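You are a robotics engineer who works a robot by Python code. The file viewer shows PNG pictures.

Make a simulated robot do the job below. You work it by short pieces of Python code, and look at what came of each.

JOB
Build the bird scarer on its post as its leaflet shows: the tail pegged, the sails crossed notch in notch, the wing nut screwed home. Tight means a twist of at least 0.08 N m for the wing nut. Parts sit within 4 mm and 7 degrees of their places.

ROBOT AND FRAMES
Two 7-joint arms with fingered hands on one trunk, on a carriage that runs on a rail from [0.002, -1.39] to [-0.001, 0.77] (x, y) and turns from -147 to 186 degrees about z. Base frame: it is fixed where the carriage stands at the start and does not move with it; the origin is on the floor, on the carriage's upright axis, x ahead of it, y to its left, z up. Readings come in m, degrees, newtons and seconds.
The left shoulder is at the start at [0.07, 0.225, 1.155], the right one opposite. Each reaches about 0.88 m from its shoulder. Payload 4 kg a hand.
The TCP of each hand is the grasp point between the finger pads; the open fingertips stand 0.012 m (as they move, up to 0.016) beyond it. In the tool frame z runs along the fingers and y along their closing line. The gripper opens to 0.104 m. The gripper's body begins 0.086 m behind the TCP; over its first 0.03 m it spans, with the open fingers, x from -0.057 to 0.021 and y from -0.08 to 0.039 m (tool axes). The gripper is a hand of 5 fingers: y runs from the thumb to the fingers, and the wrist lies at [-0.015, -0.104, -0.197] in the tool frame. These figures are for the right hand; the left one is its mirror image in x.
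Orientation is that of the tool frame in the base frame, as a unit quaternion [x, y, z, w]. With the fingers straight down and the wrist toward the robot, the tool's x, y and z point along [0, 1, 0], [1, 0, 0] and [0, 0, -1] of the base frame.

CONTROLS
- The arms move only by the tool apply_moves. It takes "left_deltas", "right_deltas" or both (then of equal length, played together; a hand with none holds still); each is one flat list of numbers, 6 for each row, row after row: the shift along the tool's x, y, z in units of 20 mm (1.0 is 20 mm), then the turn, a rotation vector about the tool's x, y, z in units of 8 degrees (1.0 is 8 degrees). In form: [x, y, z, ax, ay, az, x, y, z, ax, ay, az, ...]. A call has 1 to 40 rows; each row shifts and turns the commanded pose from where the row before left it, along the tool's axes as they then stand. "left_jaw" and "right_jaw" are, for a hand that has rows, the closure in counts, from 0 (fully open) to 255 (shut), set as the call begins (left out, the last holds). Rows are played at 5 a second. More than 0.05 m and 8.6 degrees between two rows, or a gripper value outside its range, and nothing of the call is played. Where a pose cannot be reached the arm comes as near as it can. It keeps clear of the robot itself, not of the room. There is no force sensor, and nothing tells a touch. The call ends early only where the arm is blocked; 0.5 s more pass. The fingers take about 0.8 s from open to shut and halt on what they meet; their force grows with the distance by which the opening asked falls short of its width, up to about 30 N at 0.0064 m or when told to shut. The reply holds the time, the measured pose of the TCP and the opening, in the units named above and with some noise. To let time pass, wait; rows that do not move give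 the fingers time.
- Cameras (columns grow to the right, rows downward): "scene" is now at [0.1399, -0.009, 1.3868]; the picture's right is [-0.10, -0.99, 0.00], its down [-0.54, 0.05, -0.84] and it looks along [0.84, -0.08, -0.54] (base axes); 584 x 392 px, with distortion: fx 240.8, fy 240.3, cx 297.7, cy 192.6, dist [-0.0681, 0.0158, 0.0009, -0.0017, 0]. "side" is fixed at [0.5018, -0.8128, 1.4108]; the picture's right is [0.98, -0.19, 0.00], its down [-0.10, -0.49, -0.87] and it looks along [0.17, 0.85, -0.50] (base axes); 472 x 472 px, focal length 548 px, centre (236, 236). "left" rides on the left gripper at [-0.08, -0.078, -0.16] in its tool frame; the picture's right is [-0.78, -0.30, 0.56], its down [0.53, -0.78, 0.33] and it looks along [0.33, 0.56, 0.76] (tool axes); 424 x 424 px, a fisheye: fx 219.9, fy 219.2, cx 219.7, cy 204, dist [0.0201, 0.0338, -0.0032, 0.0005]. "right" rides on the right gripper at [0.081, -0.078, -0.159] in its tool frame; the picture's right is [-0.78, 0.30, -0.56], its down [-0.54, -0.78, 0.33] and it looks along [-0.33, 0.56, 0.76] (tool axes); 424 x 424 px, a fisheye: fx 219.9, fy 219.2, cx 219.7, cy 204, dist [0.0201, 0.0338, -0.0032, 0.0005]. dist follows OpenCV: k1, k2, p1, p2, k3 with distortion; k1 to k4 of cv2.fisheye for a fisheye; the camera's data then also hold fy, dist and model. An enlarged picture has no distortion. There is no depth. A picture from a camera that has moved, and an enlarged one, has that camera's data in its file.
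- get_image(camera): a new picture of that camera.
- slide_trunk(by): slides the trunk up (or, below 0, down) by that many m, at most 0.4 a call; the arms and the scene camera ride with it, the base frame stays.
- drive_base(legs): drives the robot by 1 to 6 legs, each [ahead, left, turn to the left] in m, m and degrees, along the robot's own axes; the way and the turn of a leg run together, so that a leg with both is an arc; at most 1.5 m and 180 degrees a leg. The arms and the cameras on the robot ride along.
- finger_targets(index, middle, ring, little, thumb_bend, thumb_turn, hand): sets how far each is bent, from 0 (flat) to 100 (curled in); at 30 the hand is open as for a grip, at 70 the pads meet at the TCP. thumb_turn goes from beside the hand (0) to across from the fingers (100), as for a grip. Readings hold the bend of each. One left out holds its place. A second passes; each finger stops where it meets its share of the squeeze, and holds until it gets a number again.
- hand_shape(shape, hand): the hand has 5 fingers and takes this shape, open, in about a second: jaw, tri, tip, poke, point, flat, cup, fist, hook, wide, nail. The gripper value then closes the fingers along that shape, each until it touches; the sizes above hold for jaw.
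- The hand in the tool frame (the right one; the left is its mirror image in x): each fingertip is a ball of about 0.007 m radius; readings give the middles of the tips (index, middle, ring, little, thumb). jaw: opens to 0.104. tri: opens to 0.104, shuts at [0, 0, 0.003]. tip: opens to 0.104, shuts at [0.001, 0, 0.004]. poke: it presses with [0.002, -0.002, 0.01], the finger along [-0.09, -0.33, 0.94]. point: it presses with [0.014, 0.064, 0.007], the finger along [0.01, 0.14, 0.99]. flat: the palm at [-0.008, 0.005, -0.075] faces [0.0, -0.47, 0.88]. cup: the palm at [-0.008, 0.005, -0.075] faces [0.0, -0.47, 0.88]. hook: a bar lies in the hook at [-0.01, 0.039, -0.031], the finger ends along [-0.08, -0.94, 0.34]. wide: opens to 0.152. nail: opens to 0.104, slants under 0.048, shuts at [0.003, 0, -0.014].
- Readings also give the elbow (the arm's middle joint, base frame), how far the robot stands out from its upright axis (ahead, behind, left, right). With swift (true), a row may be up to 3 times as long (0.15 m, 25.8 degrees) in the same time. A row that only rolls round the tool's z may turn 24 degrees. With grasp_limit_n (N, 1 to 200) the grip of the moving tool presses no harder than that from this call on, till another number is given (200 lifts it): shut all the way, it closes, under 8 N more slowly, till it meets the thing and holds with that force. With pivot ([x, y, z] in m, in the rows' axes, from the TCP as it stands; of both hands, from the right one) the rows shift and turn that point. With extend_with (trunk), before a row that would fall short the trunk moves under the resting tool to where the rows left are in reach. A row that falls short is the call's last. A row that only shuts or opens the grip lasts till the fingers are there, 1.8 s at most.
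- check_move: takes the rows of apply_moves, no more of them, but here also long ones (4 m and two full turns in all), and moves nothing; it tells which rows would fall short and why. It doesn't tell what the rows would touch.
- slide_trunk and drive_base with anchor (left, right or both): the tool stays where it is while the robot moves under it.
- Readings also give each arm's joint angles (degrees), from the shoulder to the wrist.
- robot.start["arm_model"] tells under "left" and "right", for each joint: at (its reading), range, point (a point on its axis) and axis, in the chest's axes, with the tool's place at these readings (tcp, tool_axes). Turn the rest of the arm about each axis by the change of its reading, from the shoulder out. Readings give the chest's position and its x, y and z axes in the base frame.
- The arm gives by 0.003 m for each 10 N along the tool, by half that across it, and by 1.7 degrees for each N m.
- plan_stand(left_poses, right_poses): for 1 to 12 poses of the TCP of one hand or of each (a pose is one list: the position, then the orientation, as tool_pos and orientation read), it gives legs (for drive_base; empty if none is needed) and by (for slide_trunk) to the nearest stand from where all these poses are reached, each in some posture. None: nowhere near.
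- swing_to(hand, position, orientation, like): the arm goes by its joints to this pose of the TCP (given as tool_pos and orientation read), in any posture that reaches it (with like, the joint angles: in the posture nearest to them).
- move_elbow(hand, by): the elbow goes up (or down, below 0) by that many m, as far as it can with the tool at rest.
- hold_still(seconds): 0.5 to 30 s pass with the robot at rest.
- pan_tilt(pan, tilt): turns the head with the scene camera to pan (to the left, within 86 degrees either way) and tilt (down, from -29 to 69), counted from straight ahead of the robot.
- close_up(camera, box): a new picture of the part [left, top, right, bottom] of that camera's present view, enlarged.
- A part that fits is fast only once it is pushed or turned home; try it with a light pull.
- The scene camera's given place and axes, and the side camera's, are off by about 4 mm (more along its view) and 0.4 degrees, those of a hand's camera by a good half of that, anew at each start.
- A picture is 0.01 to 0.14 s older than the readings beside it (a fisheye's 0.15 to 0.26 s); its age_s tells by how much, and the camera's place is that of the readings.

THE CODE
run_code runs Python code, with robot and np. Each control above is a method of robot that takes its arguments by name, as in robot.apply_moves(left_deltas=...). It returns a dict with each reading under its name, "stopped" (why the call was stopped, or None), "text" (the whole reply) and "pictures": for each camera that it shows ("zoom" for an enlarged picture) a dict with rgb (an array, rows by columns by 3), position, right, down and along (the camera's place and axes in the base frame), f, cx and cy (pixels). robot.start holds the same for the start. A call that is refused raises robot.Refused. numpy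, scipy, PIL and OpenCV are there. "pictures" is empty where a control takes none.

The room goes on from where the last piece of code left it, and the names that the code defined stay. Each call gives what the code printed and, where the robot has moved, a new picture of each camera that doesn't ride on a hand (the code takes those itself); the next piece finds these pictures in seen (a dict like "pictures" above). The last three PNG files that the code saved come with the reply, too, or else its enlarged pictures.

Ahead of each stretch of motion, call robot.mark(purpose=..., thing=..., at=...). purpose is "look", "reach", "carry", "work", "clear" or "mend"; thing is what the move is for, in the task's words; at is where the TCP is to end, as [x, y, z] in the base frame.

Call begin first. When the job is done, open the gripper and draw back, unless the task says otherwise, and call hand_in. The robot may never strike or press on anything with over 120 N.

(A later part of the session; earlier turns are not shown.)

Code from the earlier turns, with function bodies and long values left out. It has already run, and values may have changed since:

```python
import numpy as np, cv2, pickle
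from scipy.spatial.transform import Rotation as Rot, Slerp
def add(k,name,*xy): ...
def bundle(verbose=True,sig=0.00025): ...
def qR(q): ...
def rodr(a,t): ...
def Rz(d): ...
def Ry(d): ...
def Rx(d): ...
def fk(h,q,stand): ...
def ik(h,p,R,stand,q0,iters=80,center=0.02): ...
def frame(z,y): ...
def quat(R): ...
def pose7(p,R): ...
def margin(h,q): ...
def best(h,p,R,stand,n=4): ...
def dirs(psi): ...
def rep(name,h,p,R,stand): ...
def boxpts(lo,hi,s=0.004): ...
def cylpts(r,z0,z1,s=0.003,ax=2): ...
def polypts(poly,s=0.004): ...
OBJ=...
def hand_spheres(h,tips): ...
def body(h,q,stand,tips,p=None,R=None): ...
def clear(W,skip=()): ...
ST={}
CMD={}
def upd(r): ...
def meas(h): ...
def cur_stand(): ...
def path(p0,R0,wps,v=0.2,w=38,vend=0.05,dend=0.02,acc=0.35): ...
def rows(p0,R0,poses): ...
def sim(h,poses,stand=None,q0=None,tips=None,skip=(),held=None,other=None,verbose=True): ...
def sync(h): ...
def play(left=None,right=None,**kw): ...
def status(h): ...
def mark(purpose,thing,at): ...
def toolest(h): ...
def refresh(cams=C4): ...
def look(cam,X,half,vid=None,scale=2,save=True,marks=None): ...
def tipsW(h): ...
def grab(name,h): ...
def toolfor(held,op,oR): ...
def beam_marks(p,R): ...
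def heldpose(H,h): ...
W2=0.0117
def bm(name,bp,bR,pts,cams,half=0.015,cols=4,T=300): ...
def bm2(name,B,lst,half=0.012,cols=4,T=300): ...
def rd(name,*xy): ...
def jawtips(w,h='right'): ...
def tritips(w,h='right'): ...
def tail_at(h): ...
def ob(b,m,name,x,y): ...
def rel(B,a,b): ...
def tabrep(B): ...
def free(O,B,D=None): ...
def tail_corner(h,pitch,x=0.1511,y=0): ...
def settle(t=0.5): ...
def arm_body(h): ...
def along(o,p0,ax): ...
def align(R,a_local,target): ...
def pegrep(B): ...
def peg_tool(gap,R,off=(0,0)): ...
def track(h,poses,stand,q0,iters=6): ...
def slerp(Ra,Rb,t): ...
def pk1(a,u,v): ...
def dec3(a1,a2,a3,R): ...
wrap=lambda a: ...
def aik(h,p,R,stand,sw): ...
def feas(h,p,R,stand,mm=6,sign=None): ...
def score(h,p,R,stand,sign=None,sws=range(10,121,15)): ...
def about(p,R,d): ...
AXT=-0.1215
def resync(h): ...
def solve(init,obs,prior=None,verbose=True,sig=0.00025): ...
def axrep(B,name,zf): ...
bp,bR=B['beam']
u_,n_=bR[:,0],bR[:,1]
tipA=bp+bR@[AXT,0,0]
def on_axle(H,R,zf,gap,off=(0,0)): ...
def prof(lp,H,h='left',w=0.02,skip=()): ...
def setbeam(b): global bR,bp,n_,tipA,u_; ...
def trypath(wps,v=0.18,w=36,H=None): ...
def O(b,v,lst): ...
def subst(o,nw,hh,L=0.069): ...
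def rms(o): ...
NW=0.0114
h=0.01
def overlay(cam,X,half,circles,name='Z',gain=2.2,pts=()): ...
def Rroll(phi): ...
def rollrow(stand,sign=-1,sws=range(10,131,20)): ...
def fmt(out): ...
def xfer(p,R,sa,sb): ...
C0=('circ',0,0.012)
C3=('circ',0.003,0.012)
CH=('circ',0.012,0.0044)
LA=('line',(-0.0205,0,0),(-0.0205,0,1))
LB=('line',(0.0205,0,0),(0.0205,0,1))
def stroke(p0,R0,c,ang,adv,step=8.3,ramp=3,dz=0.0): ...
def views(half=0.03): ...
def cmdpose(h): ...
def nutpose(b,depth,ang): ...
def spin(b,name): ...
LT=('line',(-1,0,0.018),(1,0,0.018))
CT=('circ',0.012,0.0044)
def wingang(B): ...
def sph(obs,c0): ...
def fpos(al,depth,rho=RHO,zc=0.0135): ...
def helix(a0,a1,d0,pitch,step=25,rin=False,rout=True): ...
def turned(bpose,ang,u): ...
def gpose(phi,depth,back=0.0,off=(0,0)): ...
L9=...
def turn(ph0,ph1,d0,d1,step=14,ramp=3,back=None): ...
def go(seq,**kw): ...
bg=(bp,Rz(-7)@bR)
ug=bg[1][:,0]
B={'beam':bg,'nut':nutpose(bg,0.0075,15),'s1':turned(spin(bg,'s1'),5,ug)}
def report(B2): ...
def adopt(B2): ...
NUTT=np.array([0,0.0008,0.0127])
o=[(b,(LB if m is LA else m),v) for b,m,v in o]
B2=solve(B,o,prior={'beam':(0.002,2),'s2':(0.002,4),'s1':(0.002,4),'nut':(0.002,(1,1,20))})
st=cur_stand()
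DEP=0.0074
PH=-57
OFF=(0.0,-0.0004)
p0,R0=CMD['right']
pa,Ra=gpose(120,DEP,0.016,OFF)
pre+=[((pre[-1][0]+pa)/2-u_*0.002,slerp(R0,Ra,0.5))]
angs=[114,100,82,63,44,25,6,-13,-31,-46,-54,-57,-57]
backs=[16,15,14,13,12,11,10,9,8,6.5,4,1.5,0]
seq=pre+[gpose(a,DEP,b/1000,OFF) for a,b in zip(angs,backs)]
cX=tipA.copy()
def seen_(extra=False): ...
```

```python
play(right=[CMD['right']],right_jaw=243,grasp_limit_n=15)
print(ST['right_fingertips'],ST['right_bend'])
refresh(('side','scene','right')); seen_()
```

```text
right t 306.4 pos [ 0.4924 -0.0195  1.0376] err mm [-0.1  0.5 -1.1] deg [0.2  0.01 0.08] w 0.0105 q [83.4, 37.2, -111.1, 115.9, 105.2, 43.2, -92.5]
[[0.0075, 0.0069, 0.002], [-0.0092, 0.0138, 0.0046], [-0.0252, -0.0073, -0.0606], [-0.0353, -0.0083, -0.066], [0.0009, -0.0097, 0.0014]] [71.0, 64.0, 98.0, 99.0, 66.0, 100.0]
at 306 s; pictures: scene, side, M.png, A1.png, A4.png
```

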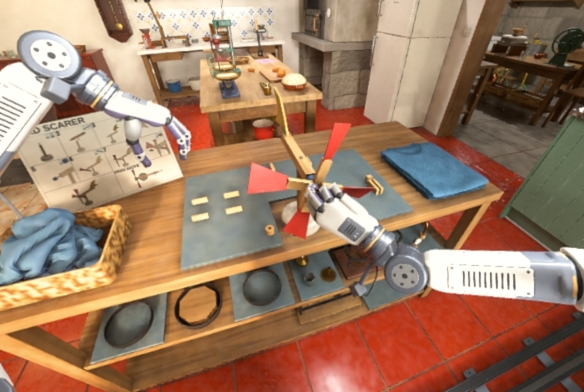

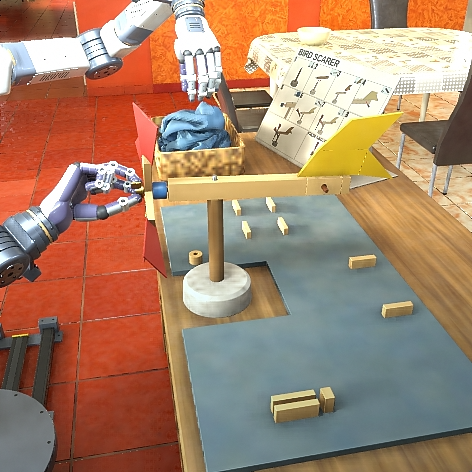

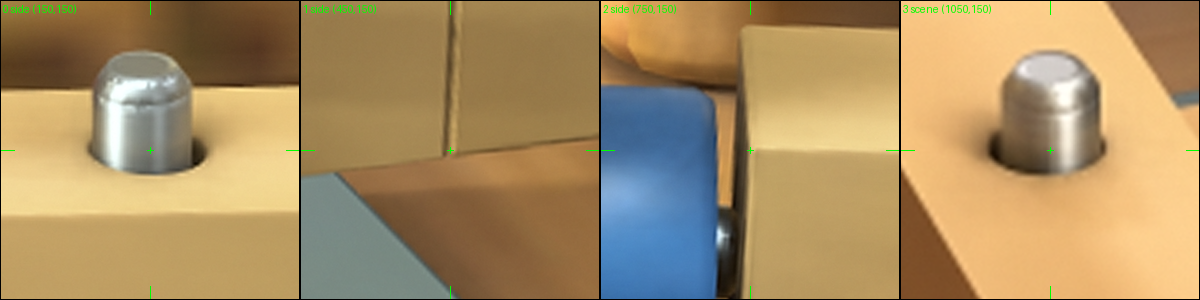

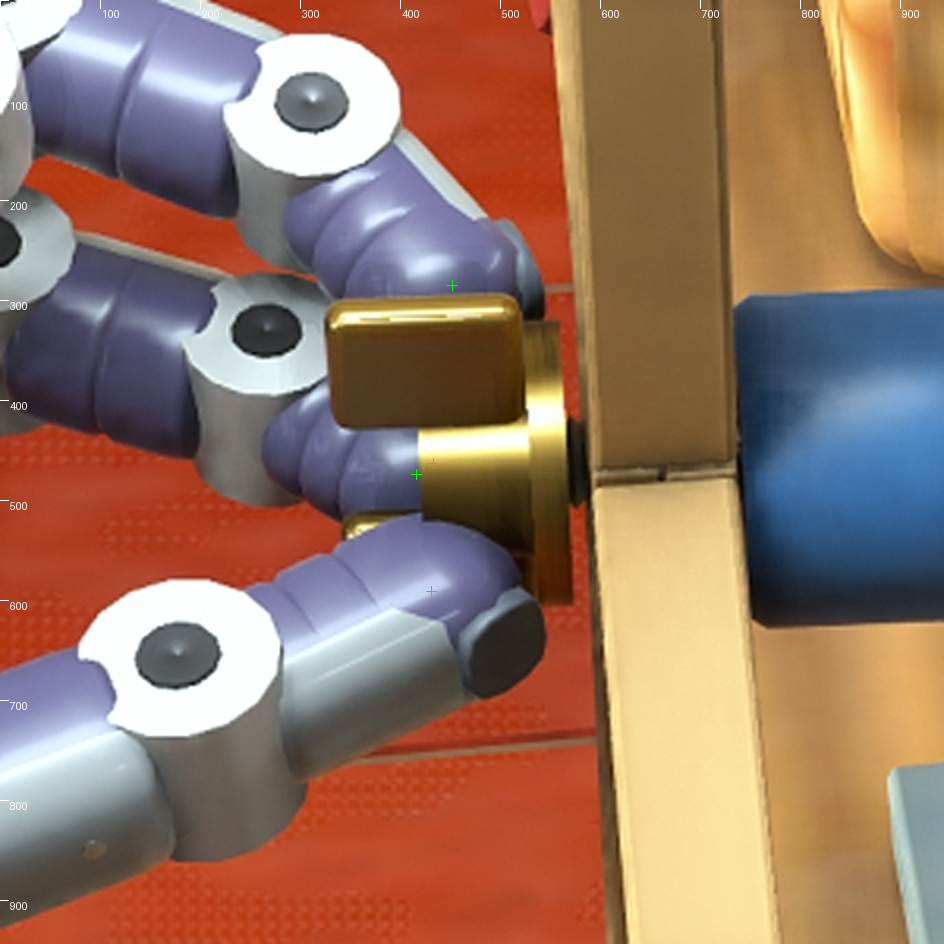

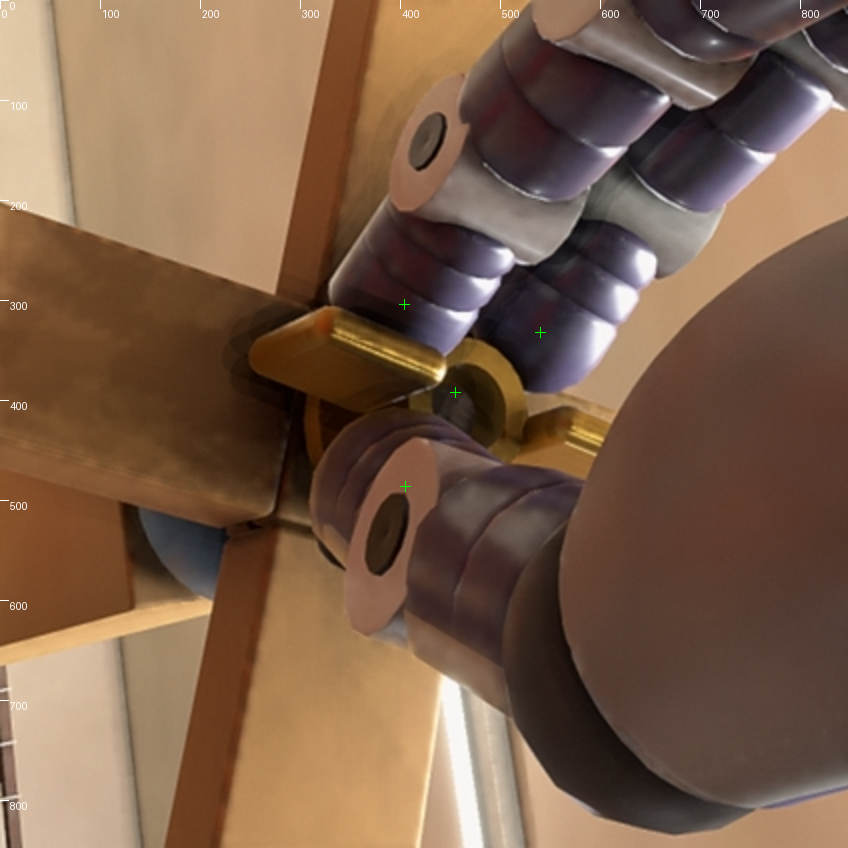

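```python
import inspect
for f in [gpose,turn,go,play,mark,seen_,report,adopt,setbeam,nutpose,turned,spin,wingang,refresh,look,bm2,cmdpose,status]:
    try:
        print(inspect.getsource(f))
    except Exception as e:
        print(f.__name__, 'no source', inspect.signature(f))
print(PH,DEP,NUTT,OFF,bp)
status()
```

```text
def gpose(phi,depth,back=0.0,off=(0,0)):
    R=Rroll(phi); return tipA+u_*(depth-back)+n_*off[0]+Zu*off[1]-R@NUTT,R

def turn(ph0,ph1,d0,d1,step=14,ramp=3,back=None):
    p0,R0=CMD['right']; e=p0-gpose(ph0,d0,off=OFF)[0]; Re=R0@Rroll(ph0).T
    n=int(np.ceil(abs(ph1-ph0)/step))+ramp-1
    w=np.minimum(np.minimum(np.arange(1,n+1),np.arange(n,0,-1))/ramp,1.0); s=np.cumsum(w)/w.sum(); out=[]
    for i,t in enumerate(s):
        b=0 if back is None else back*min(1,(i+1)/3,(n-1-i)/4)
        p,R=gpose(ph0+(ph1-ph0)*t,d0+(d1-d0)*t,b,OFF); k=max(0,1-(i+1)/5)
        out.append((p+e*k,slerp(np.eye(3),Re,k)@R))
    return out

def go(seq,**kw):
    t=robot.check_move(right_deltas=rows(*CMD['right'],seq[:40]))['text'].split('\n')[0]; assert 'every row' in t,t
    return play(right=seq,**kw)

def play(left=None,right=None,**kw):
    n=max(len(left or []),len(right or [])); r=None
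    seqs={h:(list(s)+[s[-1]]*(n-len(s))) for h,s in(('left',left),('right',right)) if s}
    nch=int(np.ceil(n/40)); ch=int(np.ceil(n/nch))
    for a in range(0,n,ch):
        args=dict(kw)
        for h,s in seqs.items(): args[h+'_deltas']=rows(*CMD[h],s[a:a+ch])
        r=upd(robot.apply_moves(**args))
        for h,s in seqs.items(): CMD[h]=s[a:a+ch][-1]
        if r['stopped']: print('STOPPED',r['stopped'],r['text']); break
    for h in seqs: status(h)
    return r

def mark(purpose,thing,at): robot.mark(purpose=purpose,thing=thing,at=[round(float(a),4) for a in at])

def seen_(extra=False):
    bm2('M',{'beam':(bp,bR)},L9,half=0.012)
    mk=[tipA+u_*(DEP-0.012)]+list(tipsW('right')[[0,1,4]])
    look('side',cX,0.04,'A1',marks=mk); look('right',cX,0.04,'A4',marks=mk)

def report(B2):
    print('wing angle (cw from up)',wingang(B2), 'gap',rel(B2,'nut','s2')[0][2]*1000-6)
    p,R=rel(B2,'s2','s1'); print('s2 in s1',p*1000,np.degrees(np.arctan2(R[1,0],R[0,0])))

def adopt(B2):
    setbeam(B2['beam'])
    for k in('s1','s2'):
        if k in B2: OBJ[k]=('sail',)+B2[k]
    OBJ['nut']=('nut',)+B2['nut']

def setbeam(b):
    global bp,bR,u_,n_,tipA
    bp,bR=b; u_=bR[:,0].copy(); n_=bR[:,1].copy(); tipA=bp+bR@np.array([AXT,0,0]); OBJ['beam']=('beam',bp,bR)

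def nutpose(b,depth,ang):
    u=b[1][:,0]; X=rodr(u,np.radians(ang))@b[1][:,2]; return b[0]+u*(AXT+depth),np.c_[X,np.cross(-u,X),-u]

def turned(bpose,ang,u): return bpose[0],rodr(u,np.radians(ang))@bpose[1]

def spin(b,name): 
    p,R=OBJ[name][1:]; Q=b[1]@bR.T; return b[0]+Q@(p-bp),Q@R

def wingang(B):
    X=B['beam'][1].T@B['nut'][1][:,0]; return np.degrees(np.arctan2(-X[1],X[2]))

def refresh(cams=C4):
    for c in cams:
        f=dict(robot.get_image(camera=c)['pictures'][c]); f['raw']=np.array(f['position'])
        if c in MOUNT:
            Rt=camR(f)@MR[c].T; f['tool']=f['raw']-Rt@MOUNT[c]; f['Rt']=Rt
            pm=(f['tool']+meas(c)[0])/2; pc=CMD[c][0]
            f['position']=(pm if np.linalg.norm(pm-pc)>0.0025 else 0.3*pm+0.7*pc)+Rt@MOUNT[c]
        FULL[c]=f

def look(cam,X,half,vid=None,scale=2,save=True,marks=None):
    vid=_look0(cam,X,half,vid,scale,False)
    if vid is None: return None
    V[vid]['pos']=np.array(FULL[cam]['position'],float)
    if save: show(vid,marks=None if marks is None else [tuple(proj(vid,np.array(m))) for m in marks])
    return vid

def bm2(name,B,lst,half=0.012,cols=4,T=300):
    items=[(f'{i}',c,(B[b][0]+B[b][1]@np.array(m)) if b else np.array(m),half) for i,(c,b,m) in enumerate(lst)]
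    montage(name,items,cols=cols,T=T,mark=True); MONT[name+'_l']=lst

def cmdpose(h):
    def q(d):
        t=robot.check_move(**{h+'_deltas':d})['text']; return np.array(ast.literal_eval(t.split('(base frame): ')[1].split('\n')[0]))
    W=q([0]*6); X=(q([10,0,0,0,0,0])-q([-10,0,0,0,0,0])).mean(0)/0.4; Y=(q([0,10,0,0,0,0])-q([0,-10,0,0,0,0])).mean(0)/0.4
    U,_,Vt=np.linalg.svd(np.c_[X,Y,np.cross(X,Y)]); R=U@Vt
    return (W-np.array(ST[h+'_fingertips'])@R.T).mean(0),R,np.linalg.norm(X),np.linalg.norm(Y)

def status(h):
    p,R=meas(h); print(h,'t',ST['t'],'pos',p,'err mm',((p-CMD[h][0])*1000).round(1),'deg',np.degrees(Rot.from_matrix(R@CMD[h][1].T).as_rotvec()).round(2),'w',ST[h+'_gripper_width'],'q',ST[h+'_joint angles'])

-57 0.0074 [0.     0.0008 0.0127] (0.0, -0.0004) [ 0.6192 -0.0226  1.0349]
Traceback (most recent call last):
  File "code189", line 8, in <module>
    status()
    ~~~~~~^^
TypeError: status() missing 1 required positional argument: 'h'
at 306 s; pictures: none, as the robot has not moved
```

```python
mark('work','wing nut',gpose(126,DEP+0.0007,off=OFF)[0])
seq=turn(PH,126,DEP,DEP+0.0009)
go(seq,swift=True); PH=126; DEP=0.0080
refresh(); seen_(); print(np.array(ST['right_fingertips'])*1000)
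```

```text
right t 310.1 pos [ 0.493  -0.0187  1.0374] err mm [-0.5  0.  -2.2] deg [ 0.15  0.27 -0.04] w 0.0078 q [38.3, -1.5, -58.9, 118.1, 152.1, 104.5, -10.7]
[[  7.4   5.5   2.9]
 [ -8.6  13.9   5. ]
 [-25.7  -4.3 -64.8]
 [-37.2  -5.8 -69. ]
 [  2.3 -10.8   1.6]]
at 310 s; pictures: scene, side, M.png, A1.png, A4.png
```

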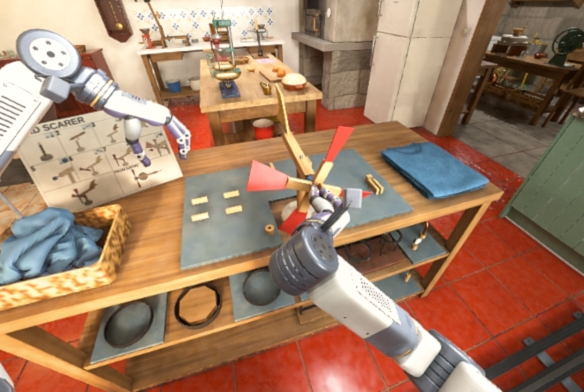

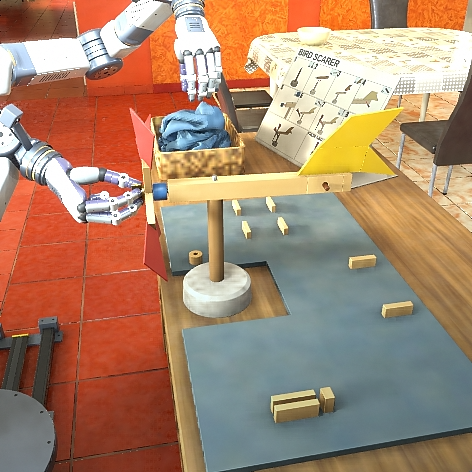

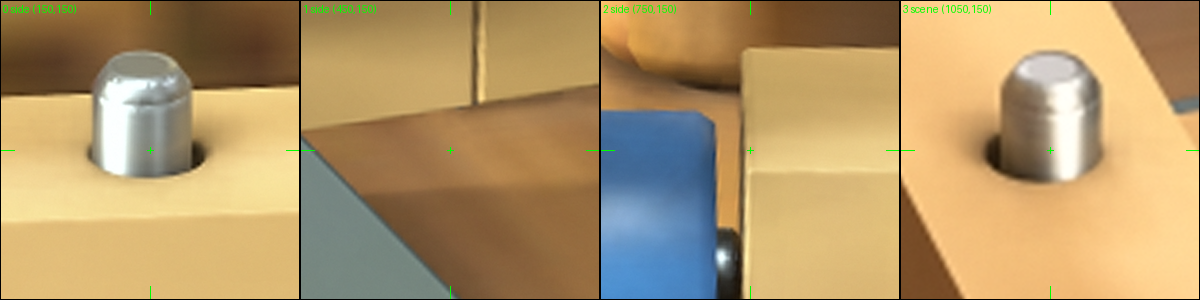

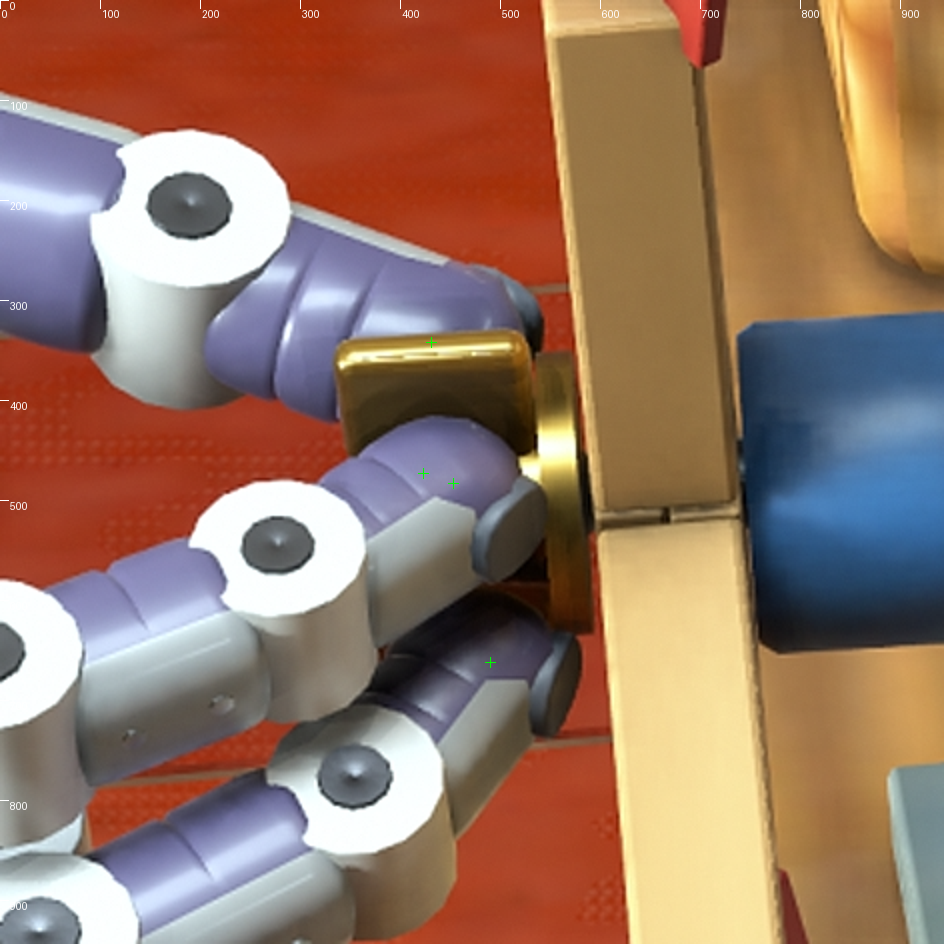

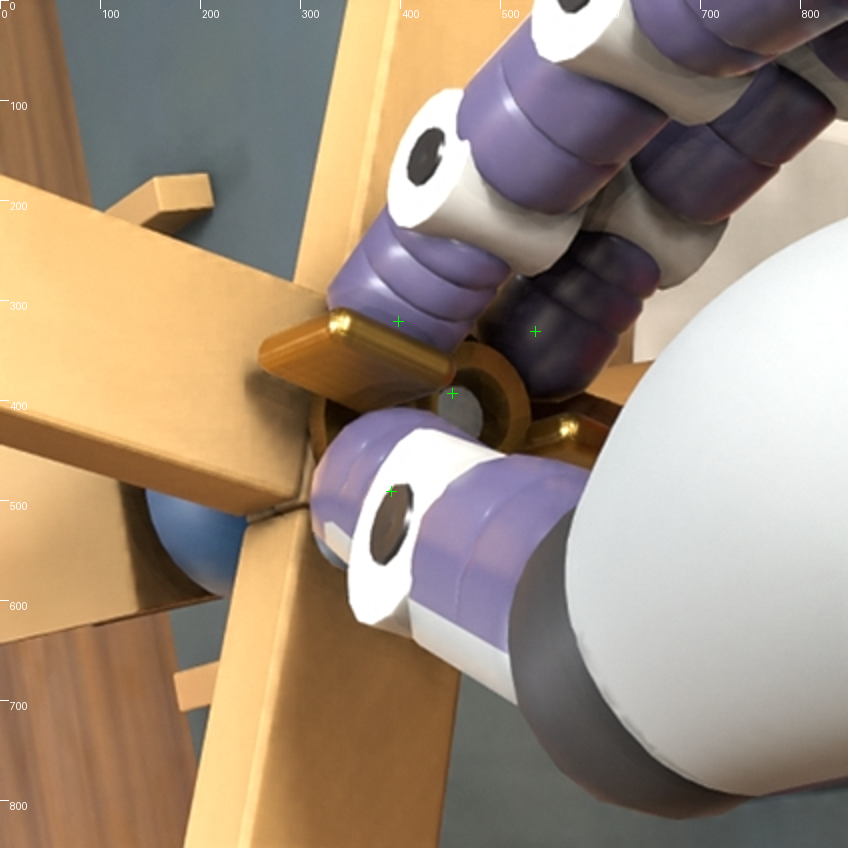

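```python
mark('clear','wing nut',CMD['right'][0])
play(right=[CMD['right']],right_jaw=140)
refresh(); seen_(); print(L9)
```

```text
right t 311.9 pos [ 0.4932 -0.0189  1.0372] err mm [-0.3 -0.2 -2.4] deg [0.   0.22 0.12] w 0.0471 q [38.3, -1.4, -59.0, 118.1, 152.1, 104.3, -10.8]
[('side', 'beam', (0, 0, 0.015)), ('side', 'beam', (0.21, -0.0117, -0.015)), ('side', 'beam', (-0.075, -0.0117, 0.015)), ('scene', 'beam', (0, 0, 0.015))]
at 312 s; pictures: scene, side, M.png, A1.png, A4.png
```

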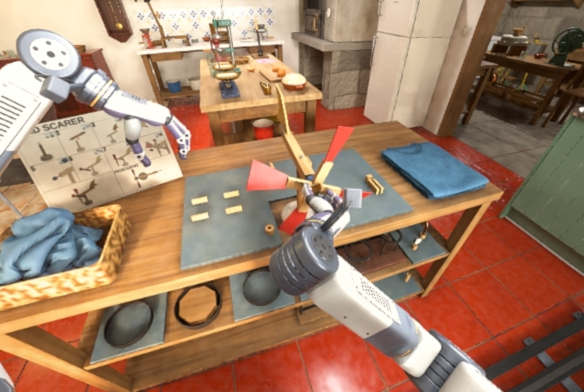

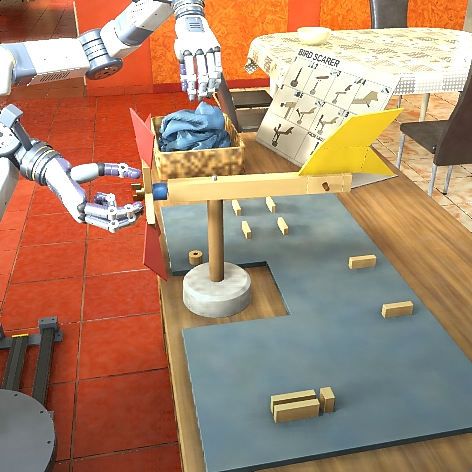

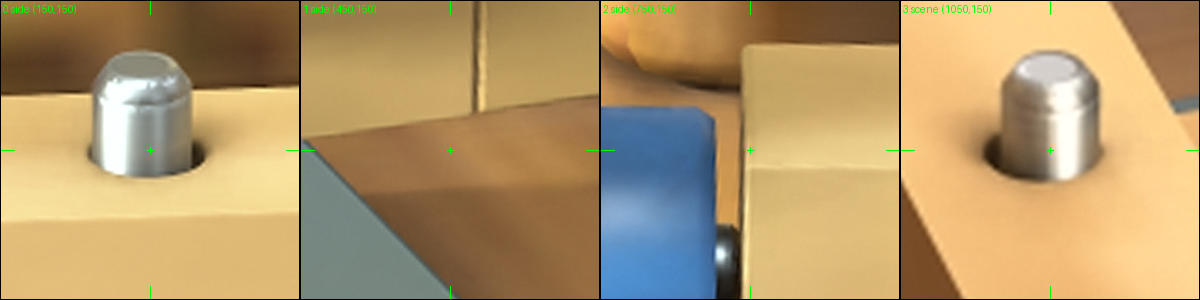

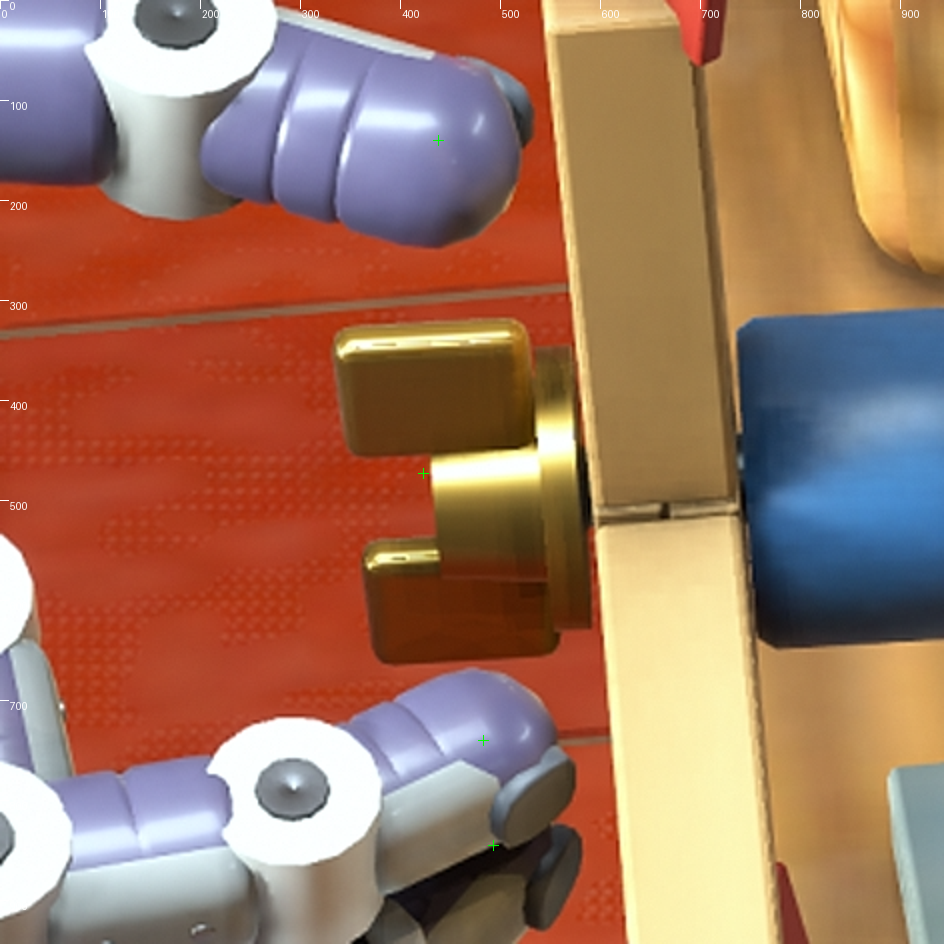

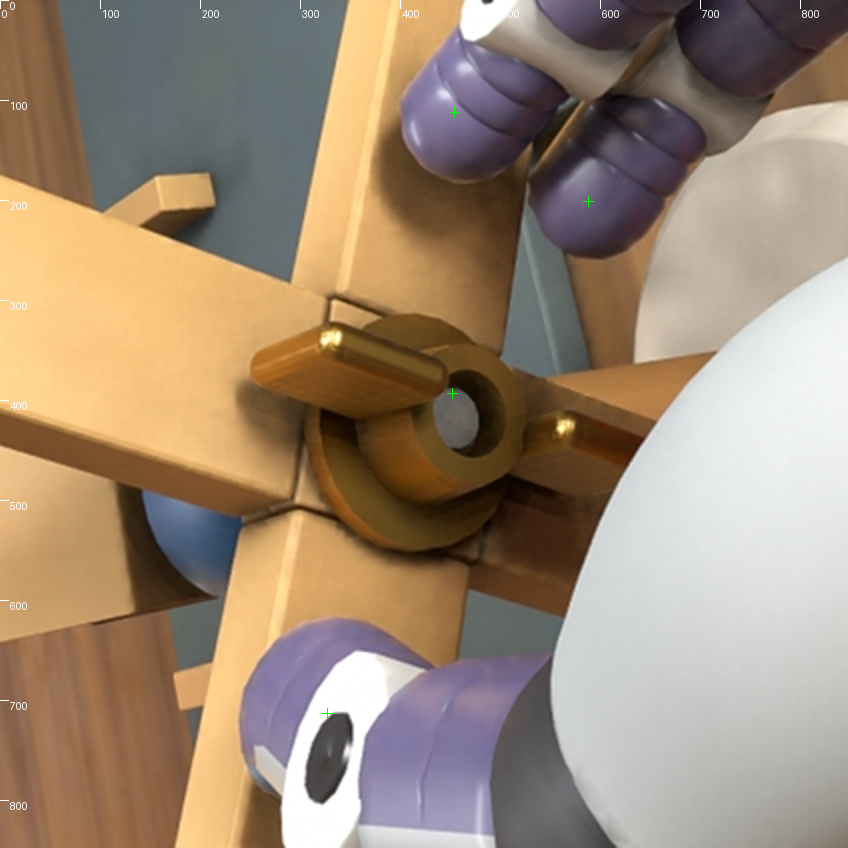

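```python
print(CH,CT)
obs=rd('M',(146,155),(476,114),(746,168),(1043,152))
obs+=O('nut','A4',[(C3,413,550),(C3,322,440),(C3,420,316),(C0,306,430),(CH,526,400),(CH,470,458)][:4])
obs+=O('nut','A1',[(C0,572,400),(C0,589,600),(C0,555,347),(C0,577,629),(LT,338,380),(LT,368,620),(LB,440,323),(LA,470,657)])
B={'beam':(bp,bR),'nut':nutpose((bp,bR),DEP,25)}
B2=solve(B,obs,prior={'nut':(0.01,[2,2,20])})
axrep(B2,'nut',0); print(wingang(B2))
```

```text
('circ', 0.012, 0.0044) ('circ', 0.012, 0.0044)
res mm [0.18 0.02 0.12 0.08 0.16 0.03 0.11 0.   0.47 0.43 0.24 0.61 0.38 0.29 0.03 0.03]
 cams {'right': [-0.2, -0.4, -0.6], 'scene': [-0.1, -0.0, -0.2], 'side': [0.0, 0.0, 0.0]}
  beam [ 0.6196 -0.0223  1.0343] ypr [-2.73  0.6   0.16] d [ 0.3  0.4 -0.5] [-0.2 -1.5 -1.2] sd [0.22 0.86 0.33] [2.3  0.16 0.39]
  nut [ 0.5059 -0.0177  1.0366] ypr [-87.26 -68.09  87.55] d [-3.   0.7 -0.1] [ 2.3 -0.3  3.6] sd [0.69 0.58 0.17] [0.75 0.55 0.68]
face centre - tip (u,n,z) [ 7.74 -0.88  1.08] tilt n,z [-3.2  0.3]
21.65858514598243
at 312 s; pictures: none, as the robot has not moved
```

```python
src=inspect.getsource(solve).replace('def solve(','def solveL(').replace("        k=6*len(names); D=","        i=names.index('nut'); B['nut']=nutpose(B['beam'],LINK[0]-x[6*i+2],LINK[1]+np.degrees(x[6*i+5]))\n        k=6*len(names); D=").replace('solve.D','solveL.D')
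exec(src)
def fitn(obs,ang):
    global LINK
    LINK=(DEP,ang); B2=solveL({'beam':(bp,bR),'nut':nutpose((bp,bR),DEP,ang)},obs,prior={'beam':([0.002,0.002,0.001],[1,3,10])})
    d=rel(B2,'nut','beam')[0][0]-AXT; print('depth',d*1000,'wing',wingang(B2)); return B2,d,wingang(B2)
obs=rd('M',(146,155),(476,114),(746,168),(1043,152))
obs+=O('nut','A4',[(C3,413,550),(C3,322,440),(C3,420,316),(C0,306,430),(CH,505,412),(CH,470,370),(CH,468,458)])
obs+=O('nut','A1',[(C0,575.5,400),(C0,590,600),(LT,337,380),(LT,367,620),(LB,440,323),(LA,470,657),(('line',(0,0.012,0),(1,0.012,0)),0,0)][:6])
B2,d,wa=fitn(obs,25)
```

```text
res mm [0.29 0.12 0.18 0.11 0.1  0.04 0.1  0.07 0.22 0.11 0.12 0.34 0.42 0.4  0.43 0.11 0.11]
 cams {'right': [-0.6, 0.4, -0.8], 'scene': [-0.1, -0.3, -0.0], 'side': [0.0, 0.0, 0.0]}
  beam [ 0.6195 -0.0226  1.0347] ypr [-2.66  0.7   0.67] d [ 0.3  0.1 -0.2] [ 0.3 -1.4 -1.2] sd [0.21 0.39 0.23] [0.65 0.1  0.18]
  nut [ 0.5062 -0.0173  1.0361] ypr [-90.91 -68.21  88.11] d [ 0.  0. -0.] [-0.  -0.  -3.9] sd [30.   30.    0.21] [20.   20.    0.95]
depth 8.001471328883042 wing 21.114220704089618
at 312 s; pictures: none, as the robot has not moved
```

```python
setbeam(B2['beam']); OBJ['nut']=('nut',)+B2['nut']; DEP=0.0080
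def ret(ph0,ph1):
    p0,R0=CMD['right']; e=p0-gpose(ph0,DEP,0,OFF)[0]; Re=R0@Rroll(ph0).T
    fr=(np.array([126,126,114,100,82,63,44,25,6,-13,-31,-46,-54,-57,-57])-126)/(-183.)
    backs=[4,11,16,15,14,13,12,11,10,9,8,6.5,4,1.5,0]; out=[]
    for i,(f,b) in enumerate(zip(fr,backs)):
        p,R=gpose(ph0+(ph1-ph0)*f,DEP,b/1000,OFF); k=np.clip(1-i/5,0,1)
        out.append((p+e*k,slerp(np.eye(3),Re,k)@R))
    return out
seq=ret(PH,-57)
mark('reach','wing nut',seq[-1][0])
go(seq,swift=True); PH=-57
refresh(); seen_()
```

```text
right t 315.2 pos [ 0.4932 -0.0174  1.0324] err mm [-0.2 -0.  -3. ] deg [-0.22  0.27 -0.02] w 0.0471 q [85.4, 35.1, -114.9, 115.4, 106.6, 47.8, -94.0]
at 315 s; pictures: scene, side, M.png, A1.png, A4.png
```

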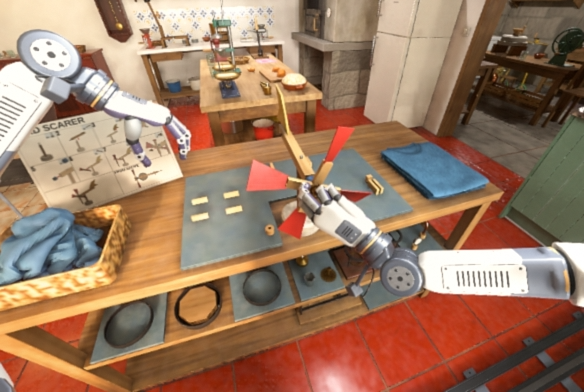

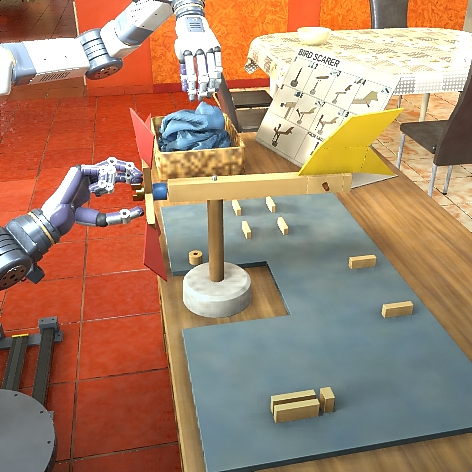

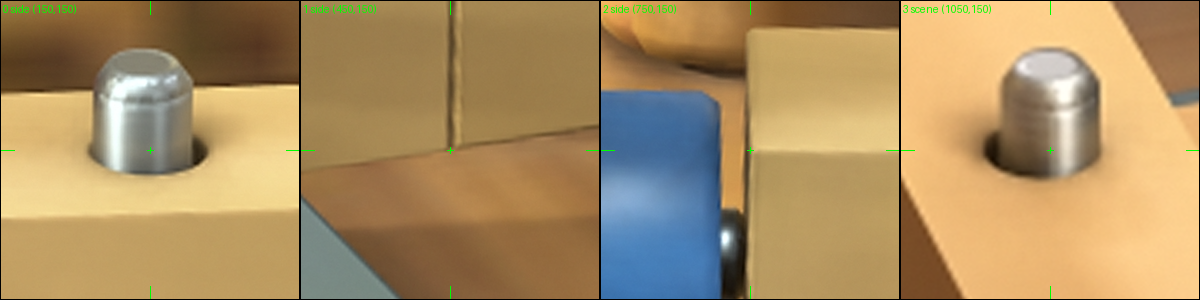

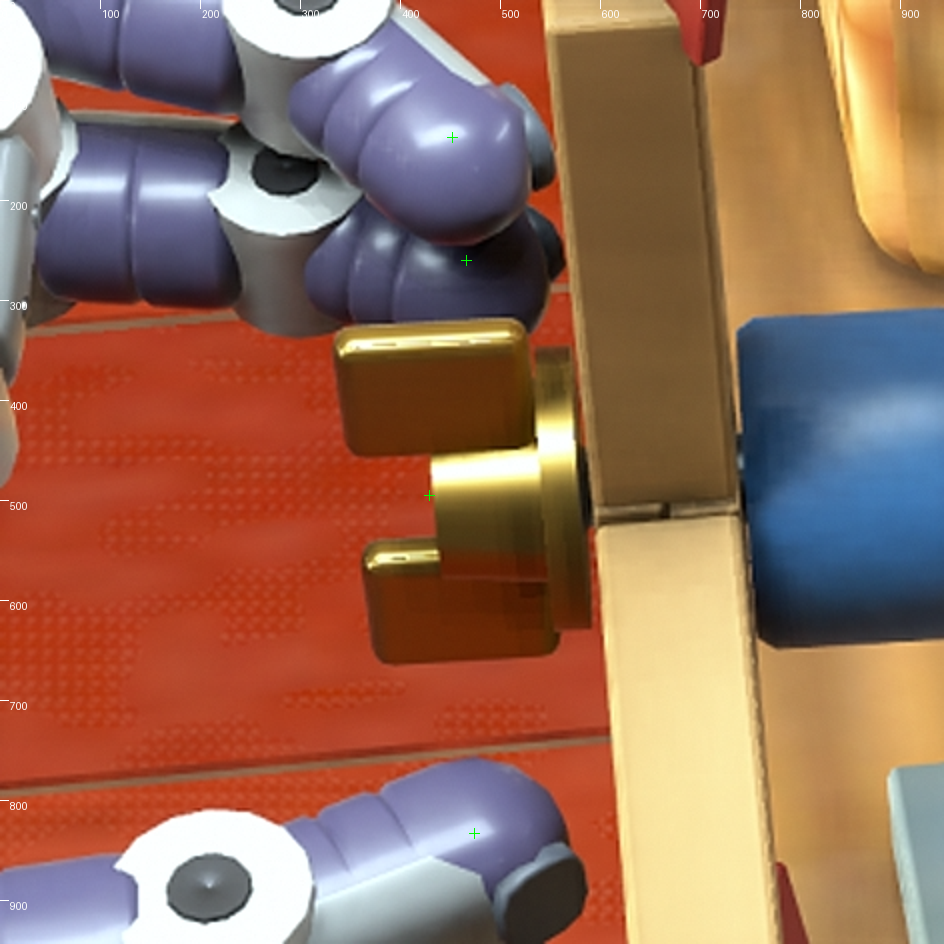

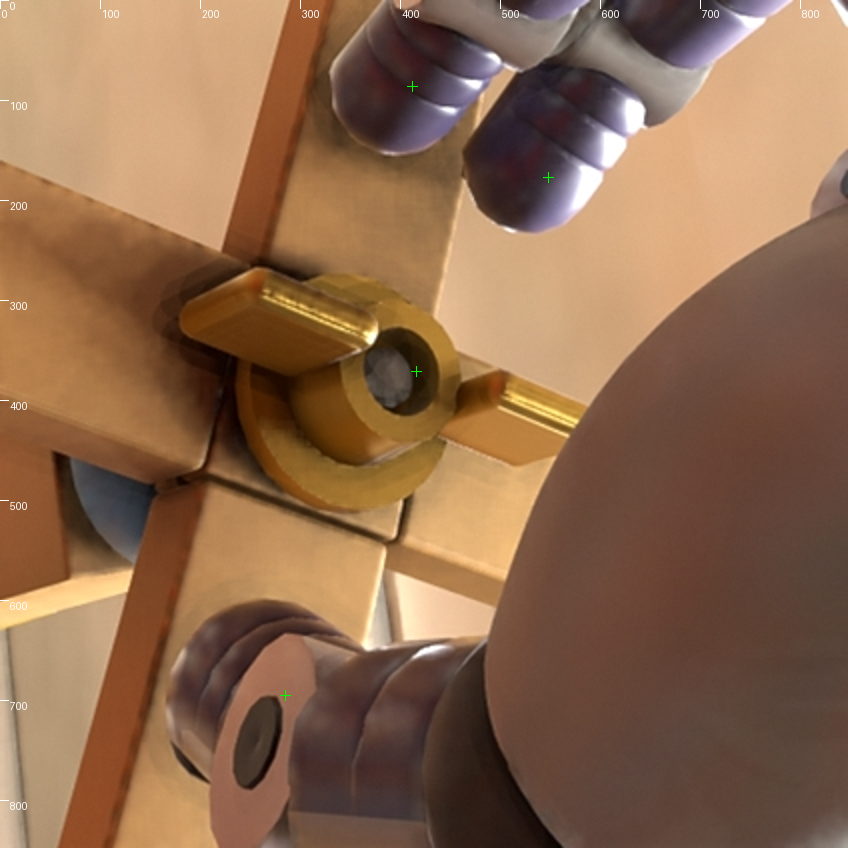

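```python
for i in range(3):
    p,R,a,b=cmdpose('right'); print((p-CMD['right'][0])*1000,np.degrees(Rot.from_matrix(R@CMD['right'][1].T).as_rotvec()),a,b)
print(robot.check_move(right_deltas=[0]*6)['text'])
print(ST['right_tool_pos'] if 'right_tool_pos' in ST else list(ST))
```

```text
[-0.0334  0.8103 -1.0657] [ 0.0109  0.0382 -0.0059] 0.9998863685439461 1.0002735875749194
[-0.0334  0.8103 -1.0657] [ 0.0109  0.0382 -0.0059] 0.9998863685439461 1.0002735875749194
[-0.0334  0.8103 -1.0657] [ 0.0109  0.0382 -0.0059] 0.9998863685439461 1.0002735875749194
every row is in reach
right fingertips at the last pose, as now bent (base frame): [[0.499, 0.013, 1.043], [0.499, 0.004, 1.059], [0.438, -0.033, 1.052], [0.43, -0.04, 1.062], [0.495, -0.043, 1.017]]
[0.4932, -0.0174, 1.0324]
at 315 s; pictures: scene, side
```

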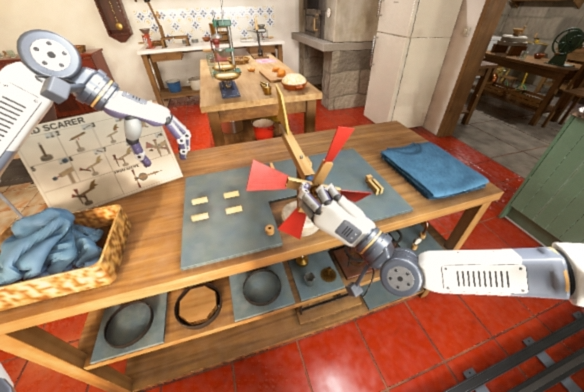

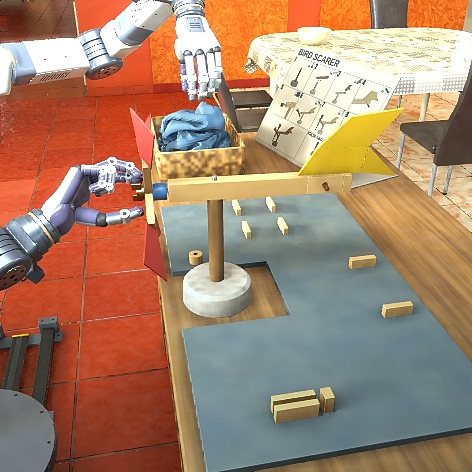

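```python
p,R,a,b=cmdpose('right'); CMD['right']=(p,R); OFF=(0.0006,0.0011)
g=gpose(PH,DEP,0,OFF)
play(right=[g,g],right_jaw=243,grasp_limit_n=15)
print(np.array(ST['right_fingertips'])[[0,1,4]]*1000)
refresh(); seen_()
```

```text
right t 316.1 pos [ 0.494  -0.0158  1.0376] err mm [0.5 1.  0.7] deg [-0.14  0.4   0.11] w 0.0104 q [86.1, 35.0, -115.3, 115.6, 107.0, 48.1, -93.7]
[[  8.7  11.1   3.8]
 [ -8.9  12.7   4.5]
 [  1.3 -13.9   2.4]]
at 316 s; pictures: scene, side, M.png, A1.png, A4.png
```

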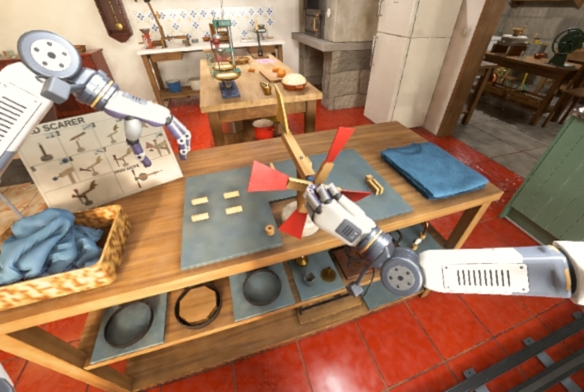

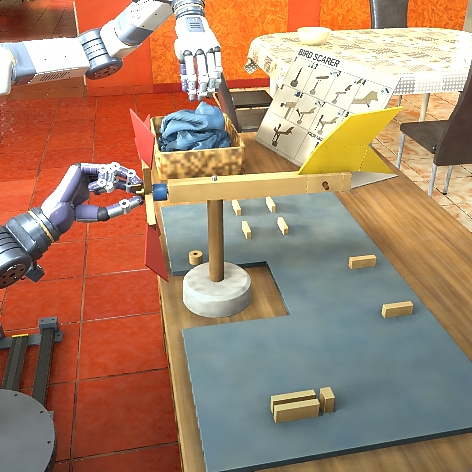

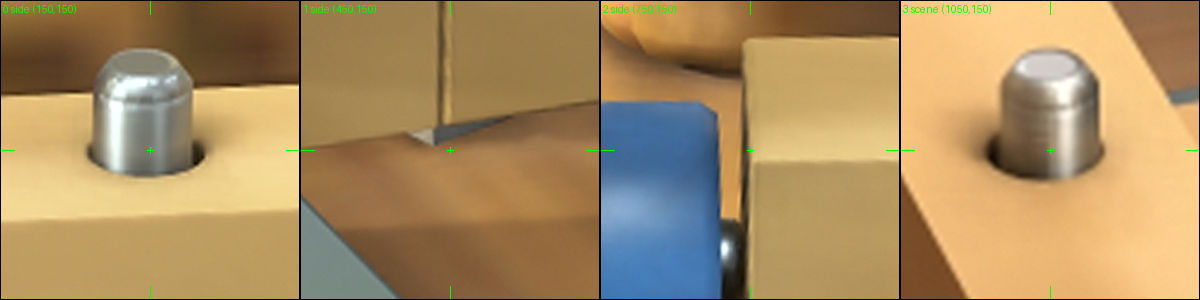

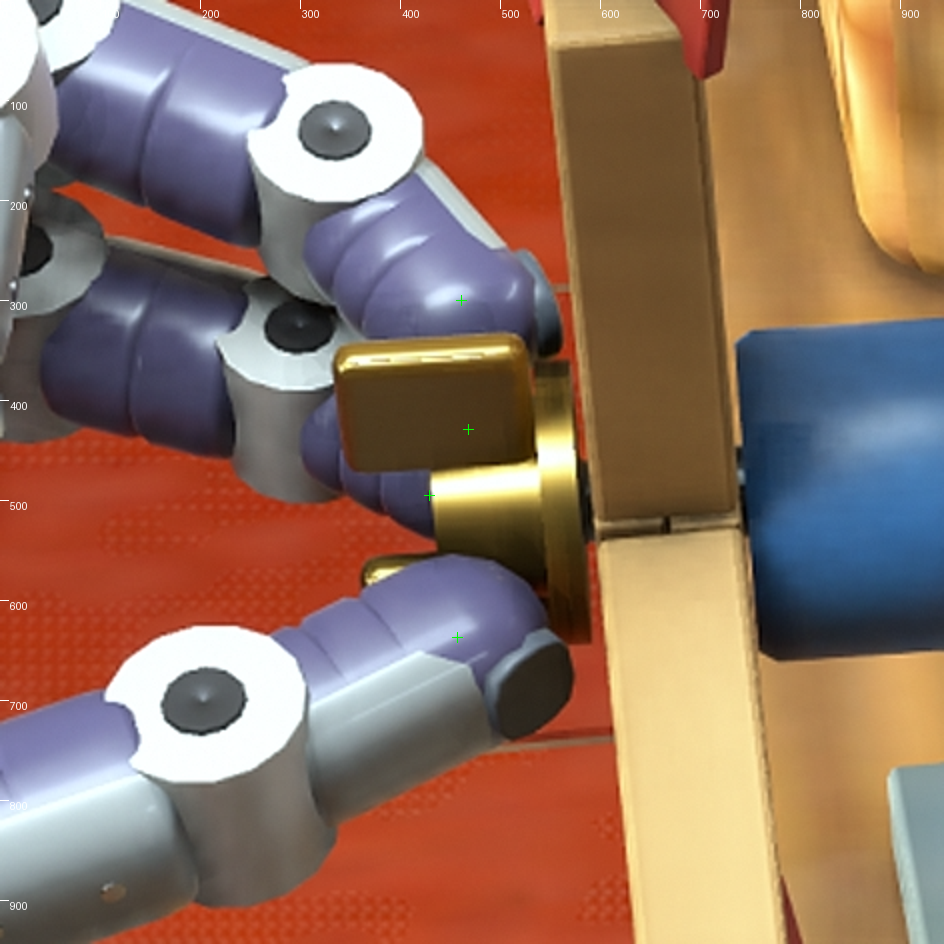

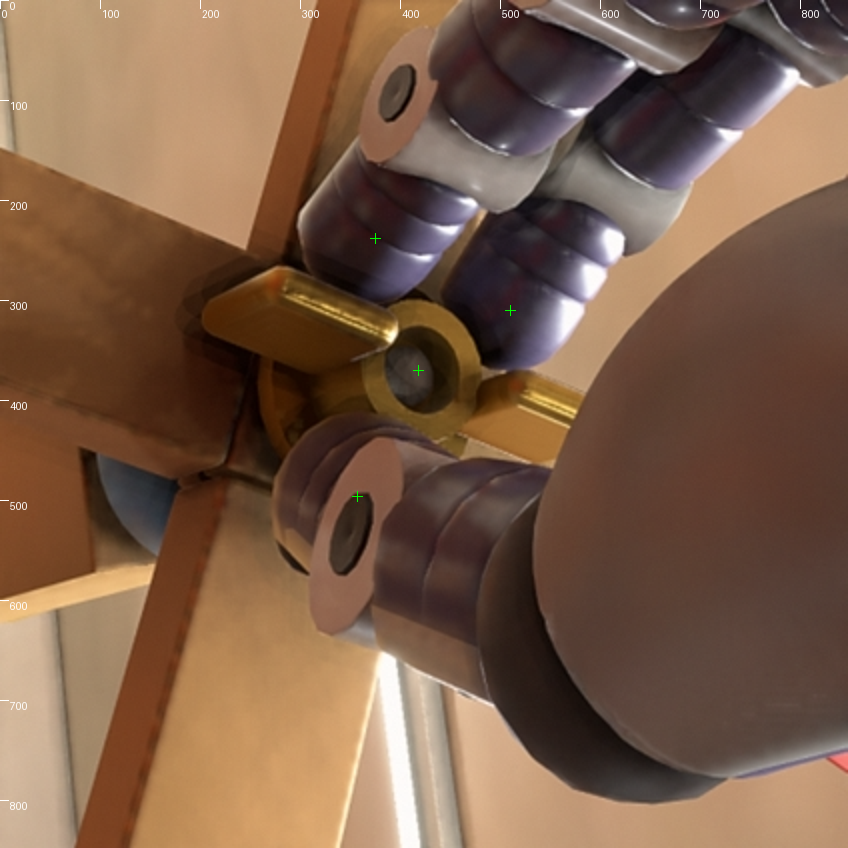

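```python
OFF=(0.0002,0.0003)
mark('work','wing nut',gpose(126,DEP+0.0007,off=OFF)[0])
seq=turn(PH,126,DEP,DEP+0.0008)
go(seq,swift=True); PH=126; DEP=0.0086
refresh(); seen_(); print(np.array(ST['right_fingertips'])[[0,1,4]]*1000); p,R,a,b=cmdpose('right'); print((p-CMD['right'][0])*1000)
```

```text
right t 320.1 pos [ 0.4936 -0.0151  1.0375] err mm [-0.7  0.8  0.5] deg [-0.17 -0.05 -0.11] w 0.0064 q [38.5, -1.4, -60.8, 117.0, 150.1, 104.2, -7.9]
[[  8.5   4.8   4.2]
 [ -7.4  10.6   5.3]
 [  0.2 -14.3   2.8]]
[ 0.2852  0.0794 -0.1478]
at 320 s; pictures: scene, side, M.png, A1.png, A4.png
```

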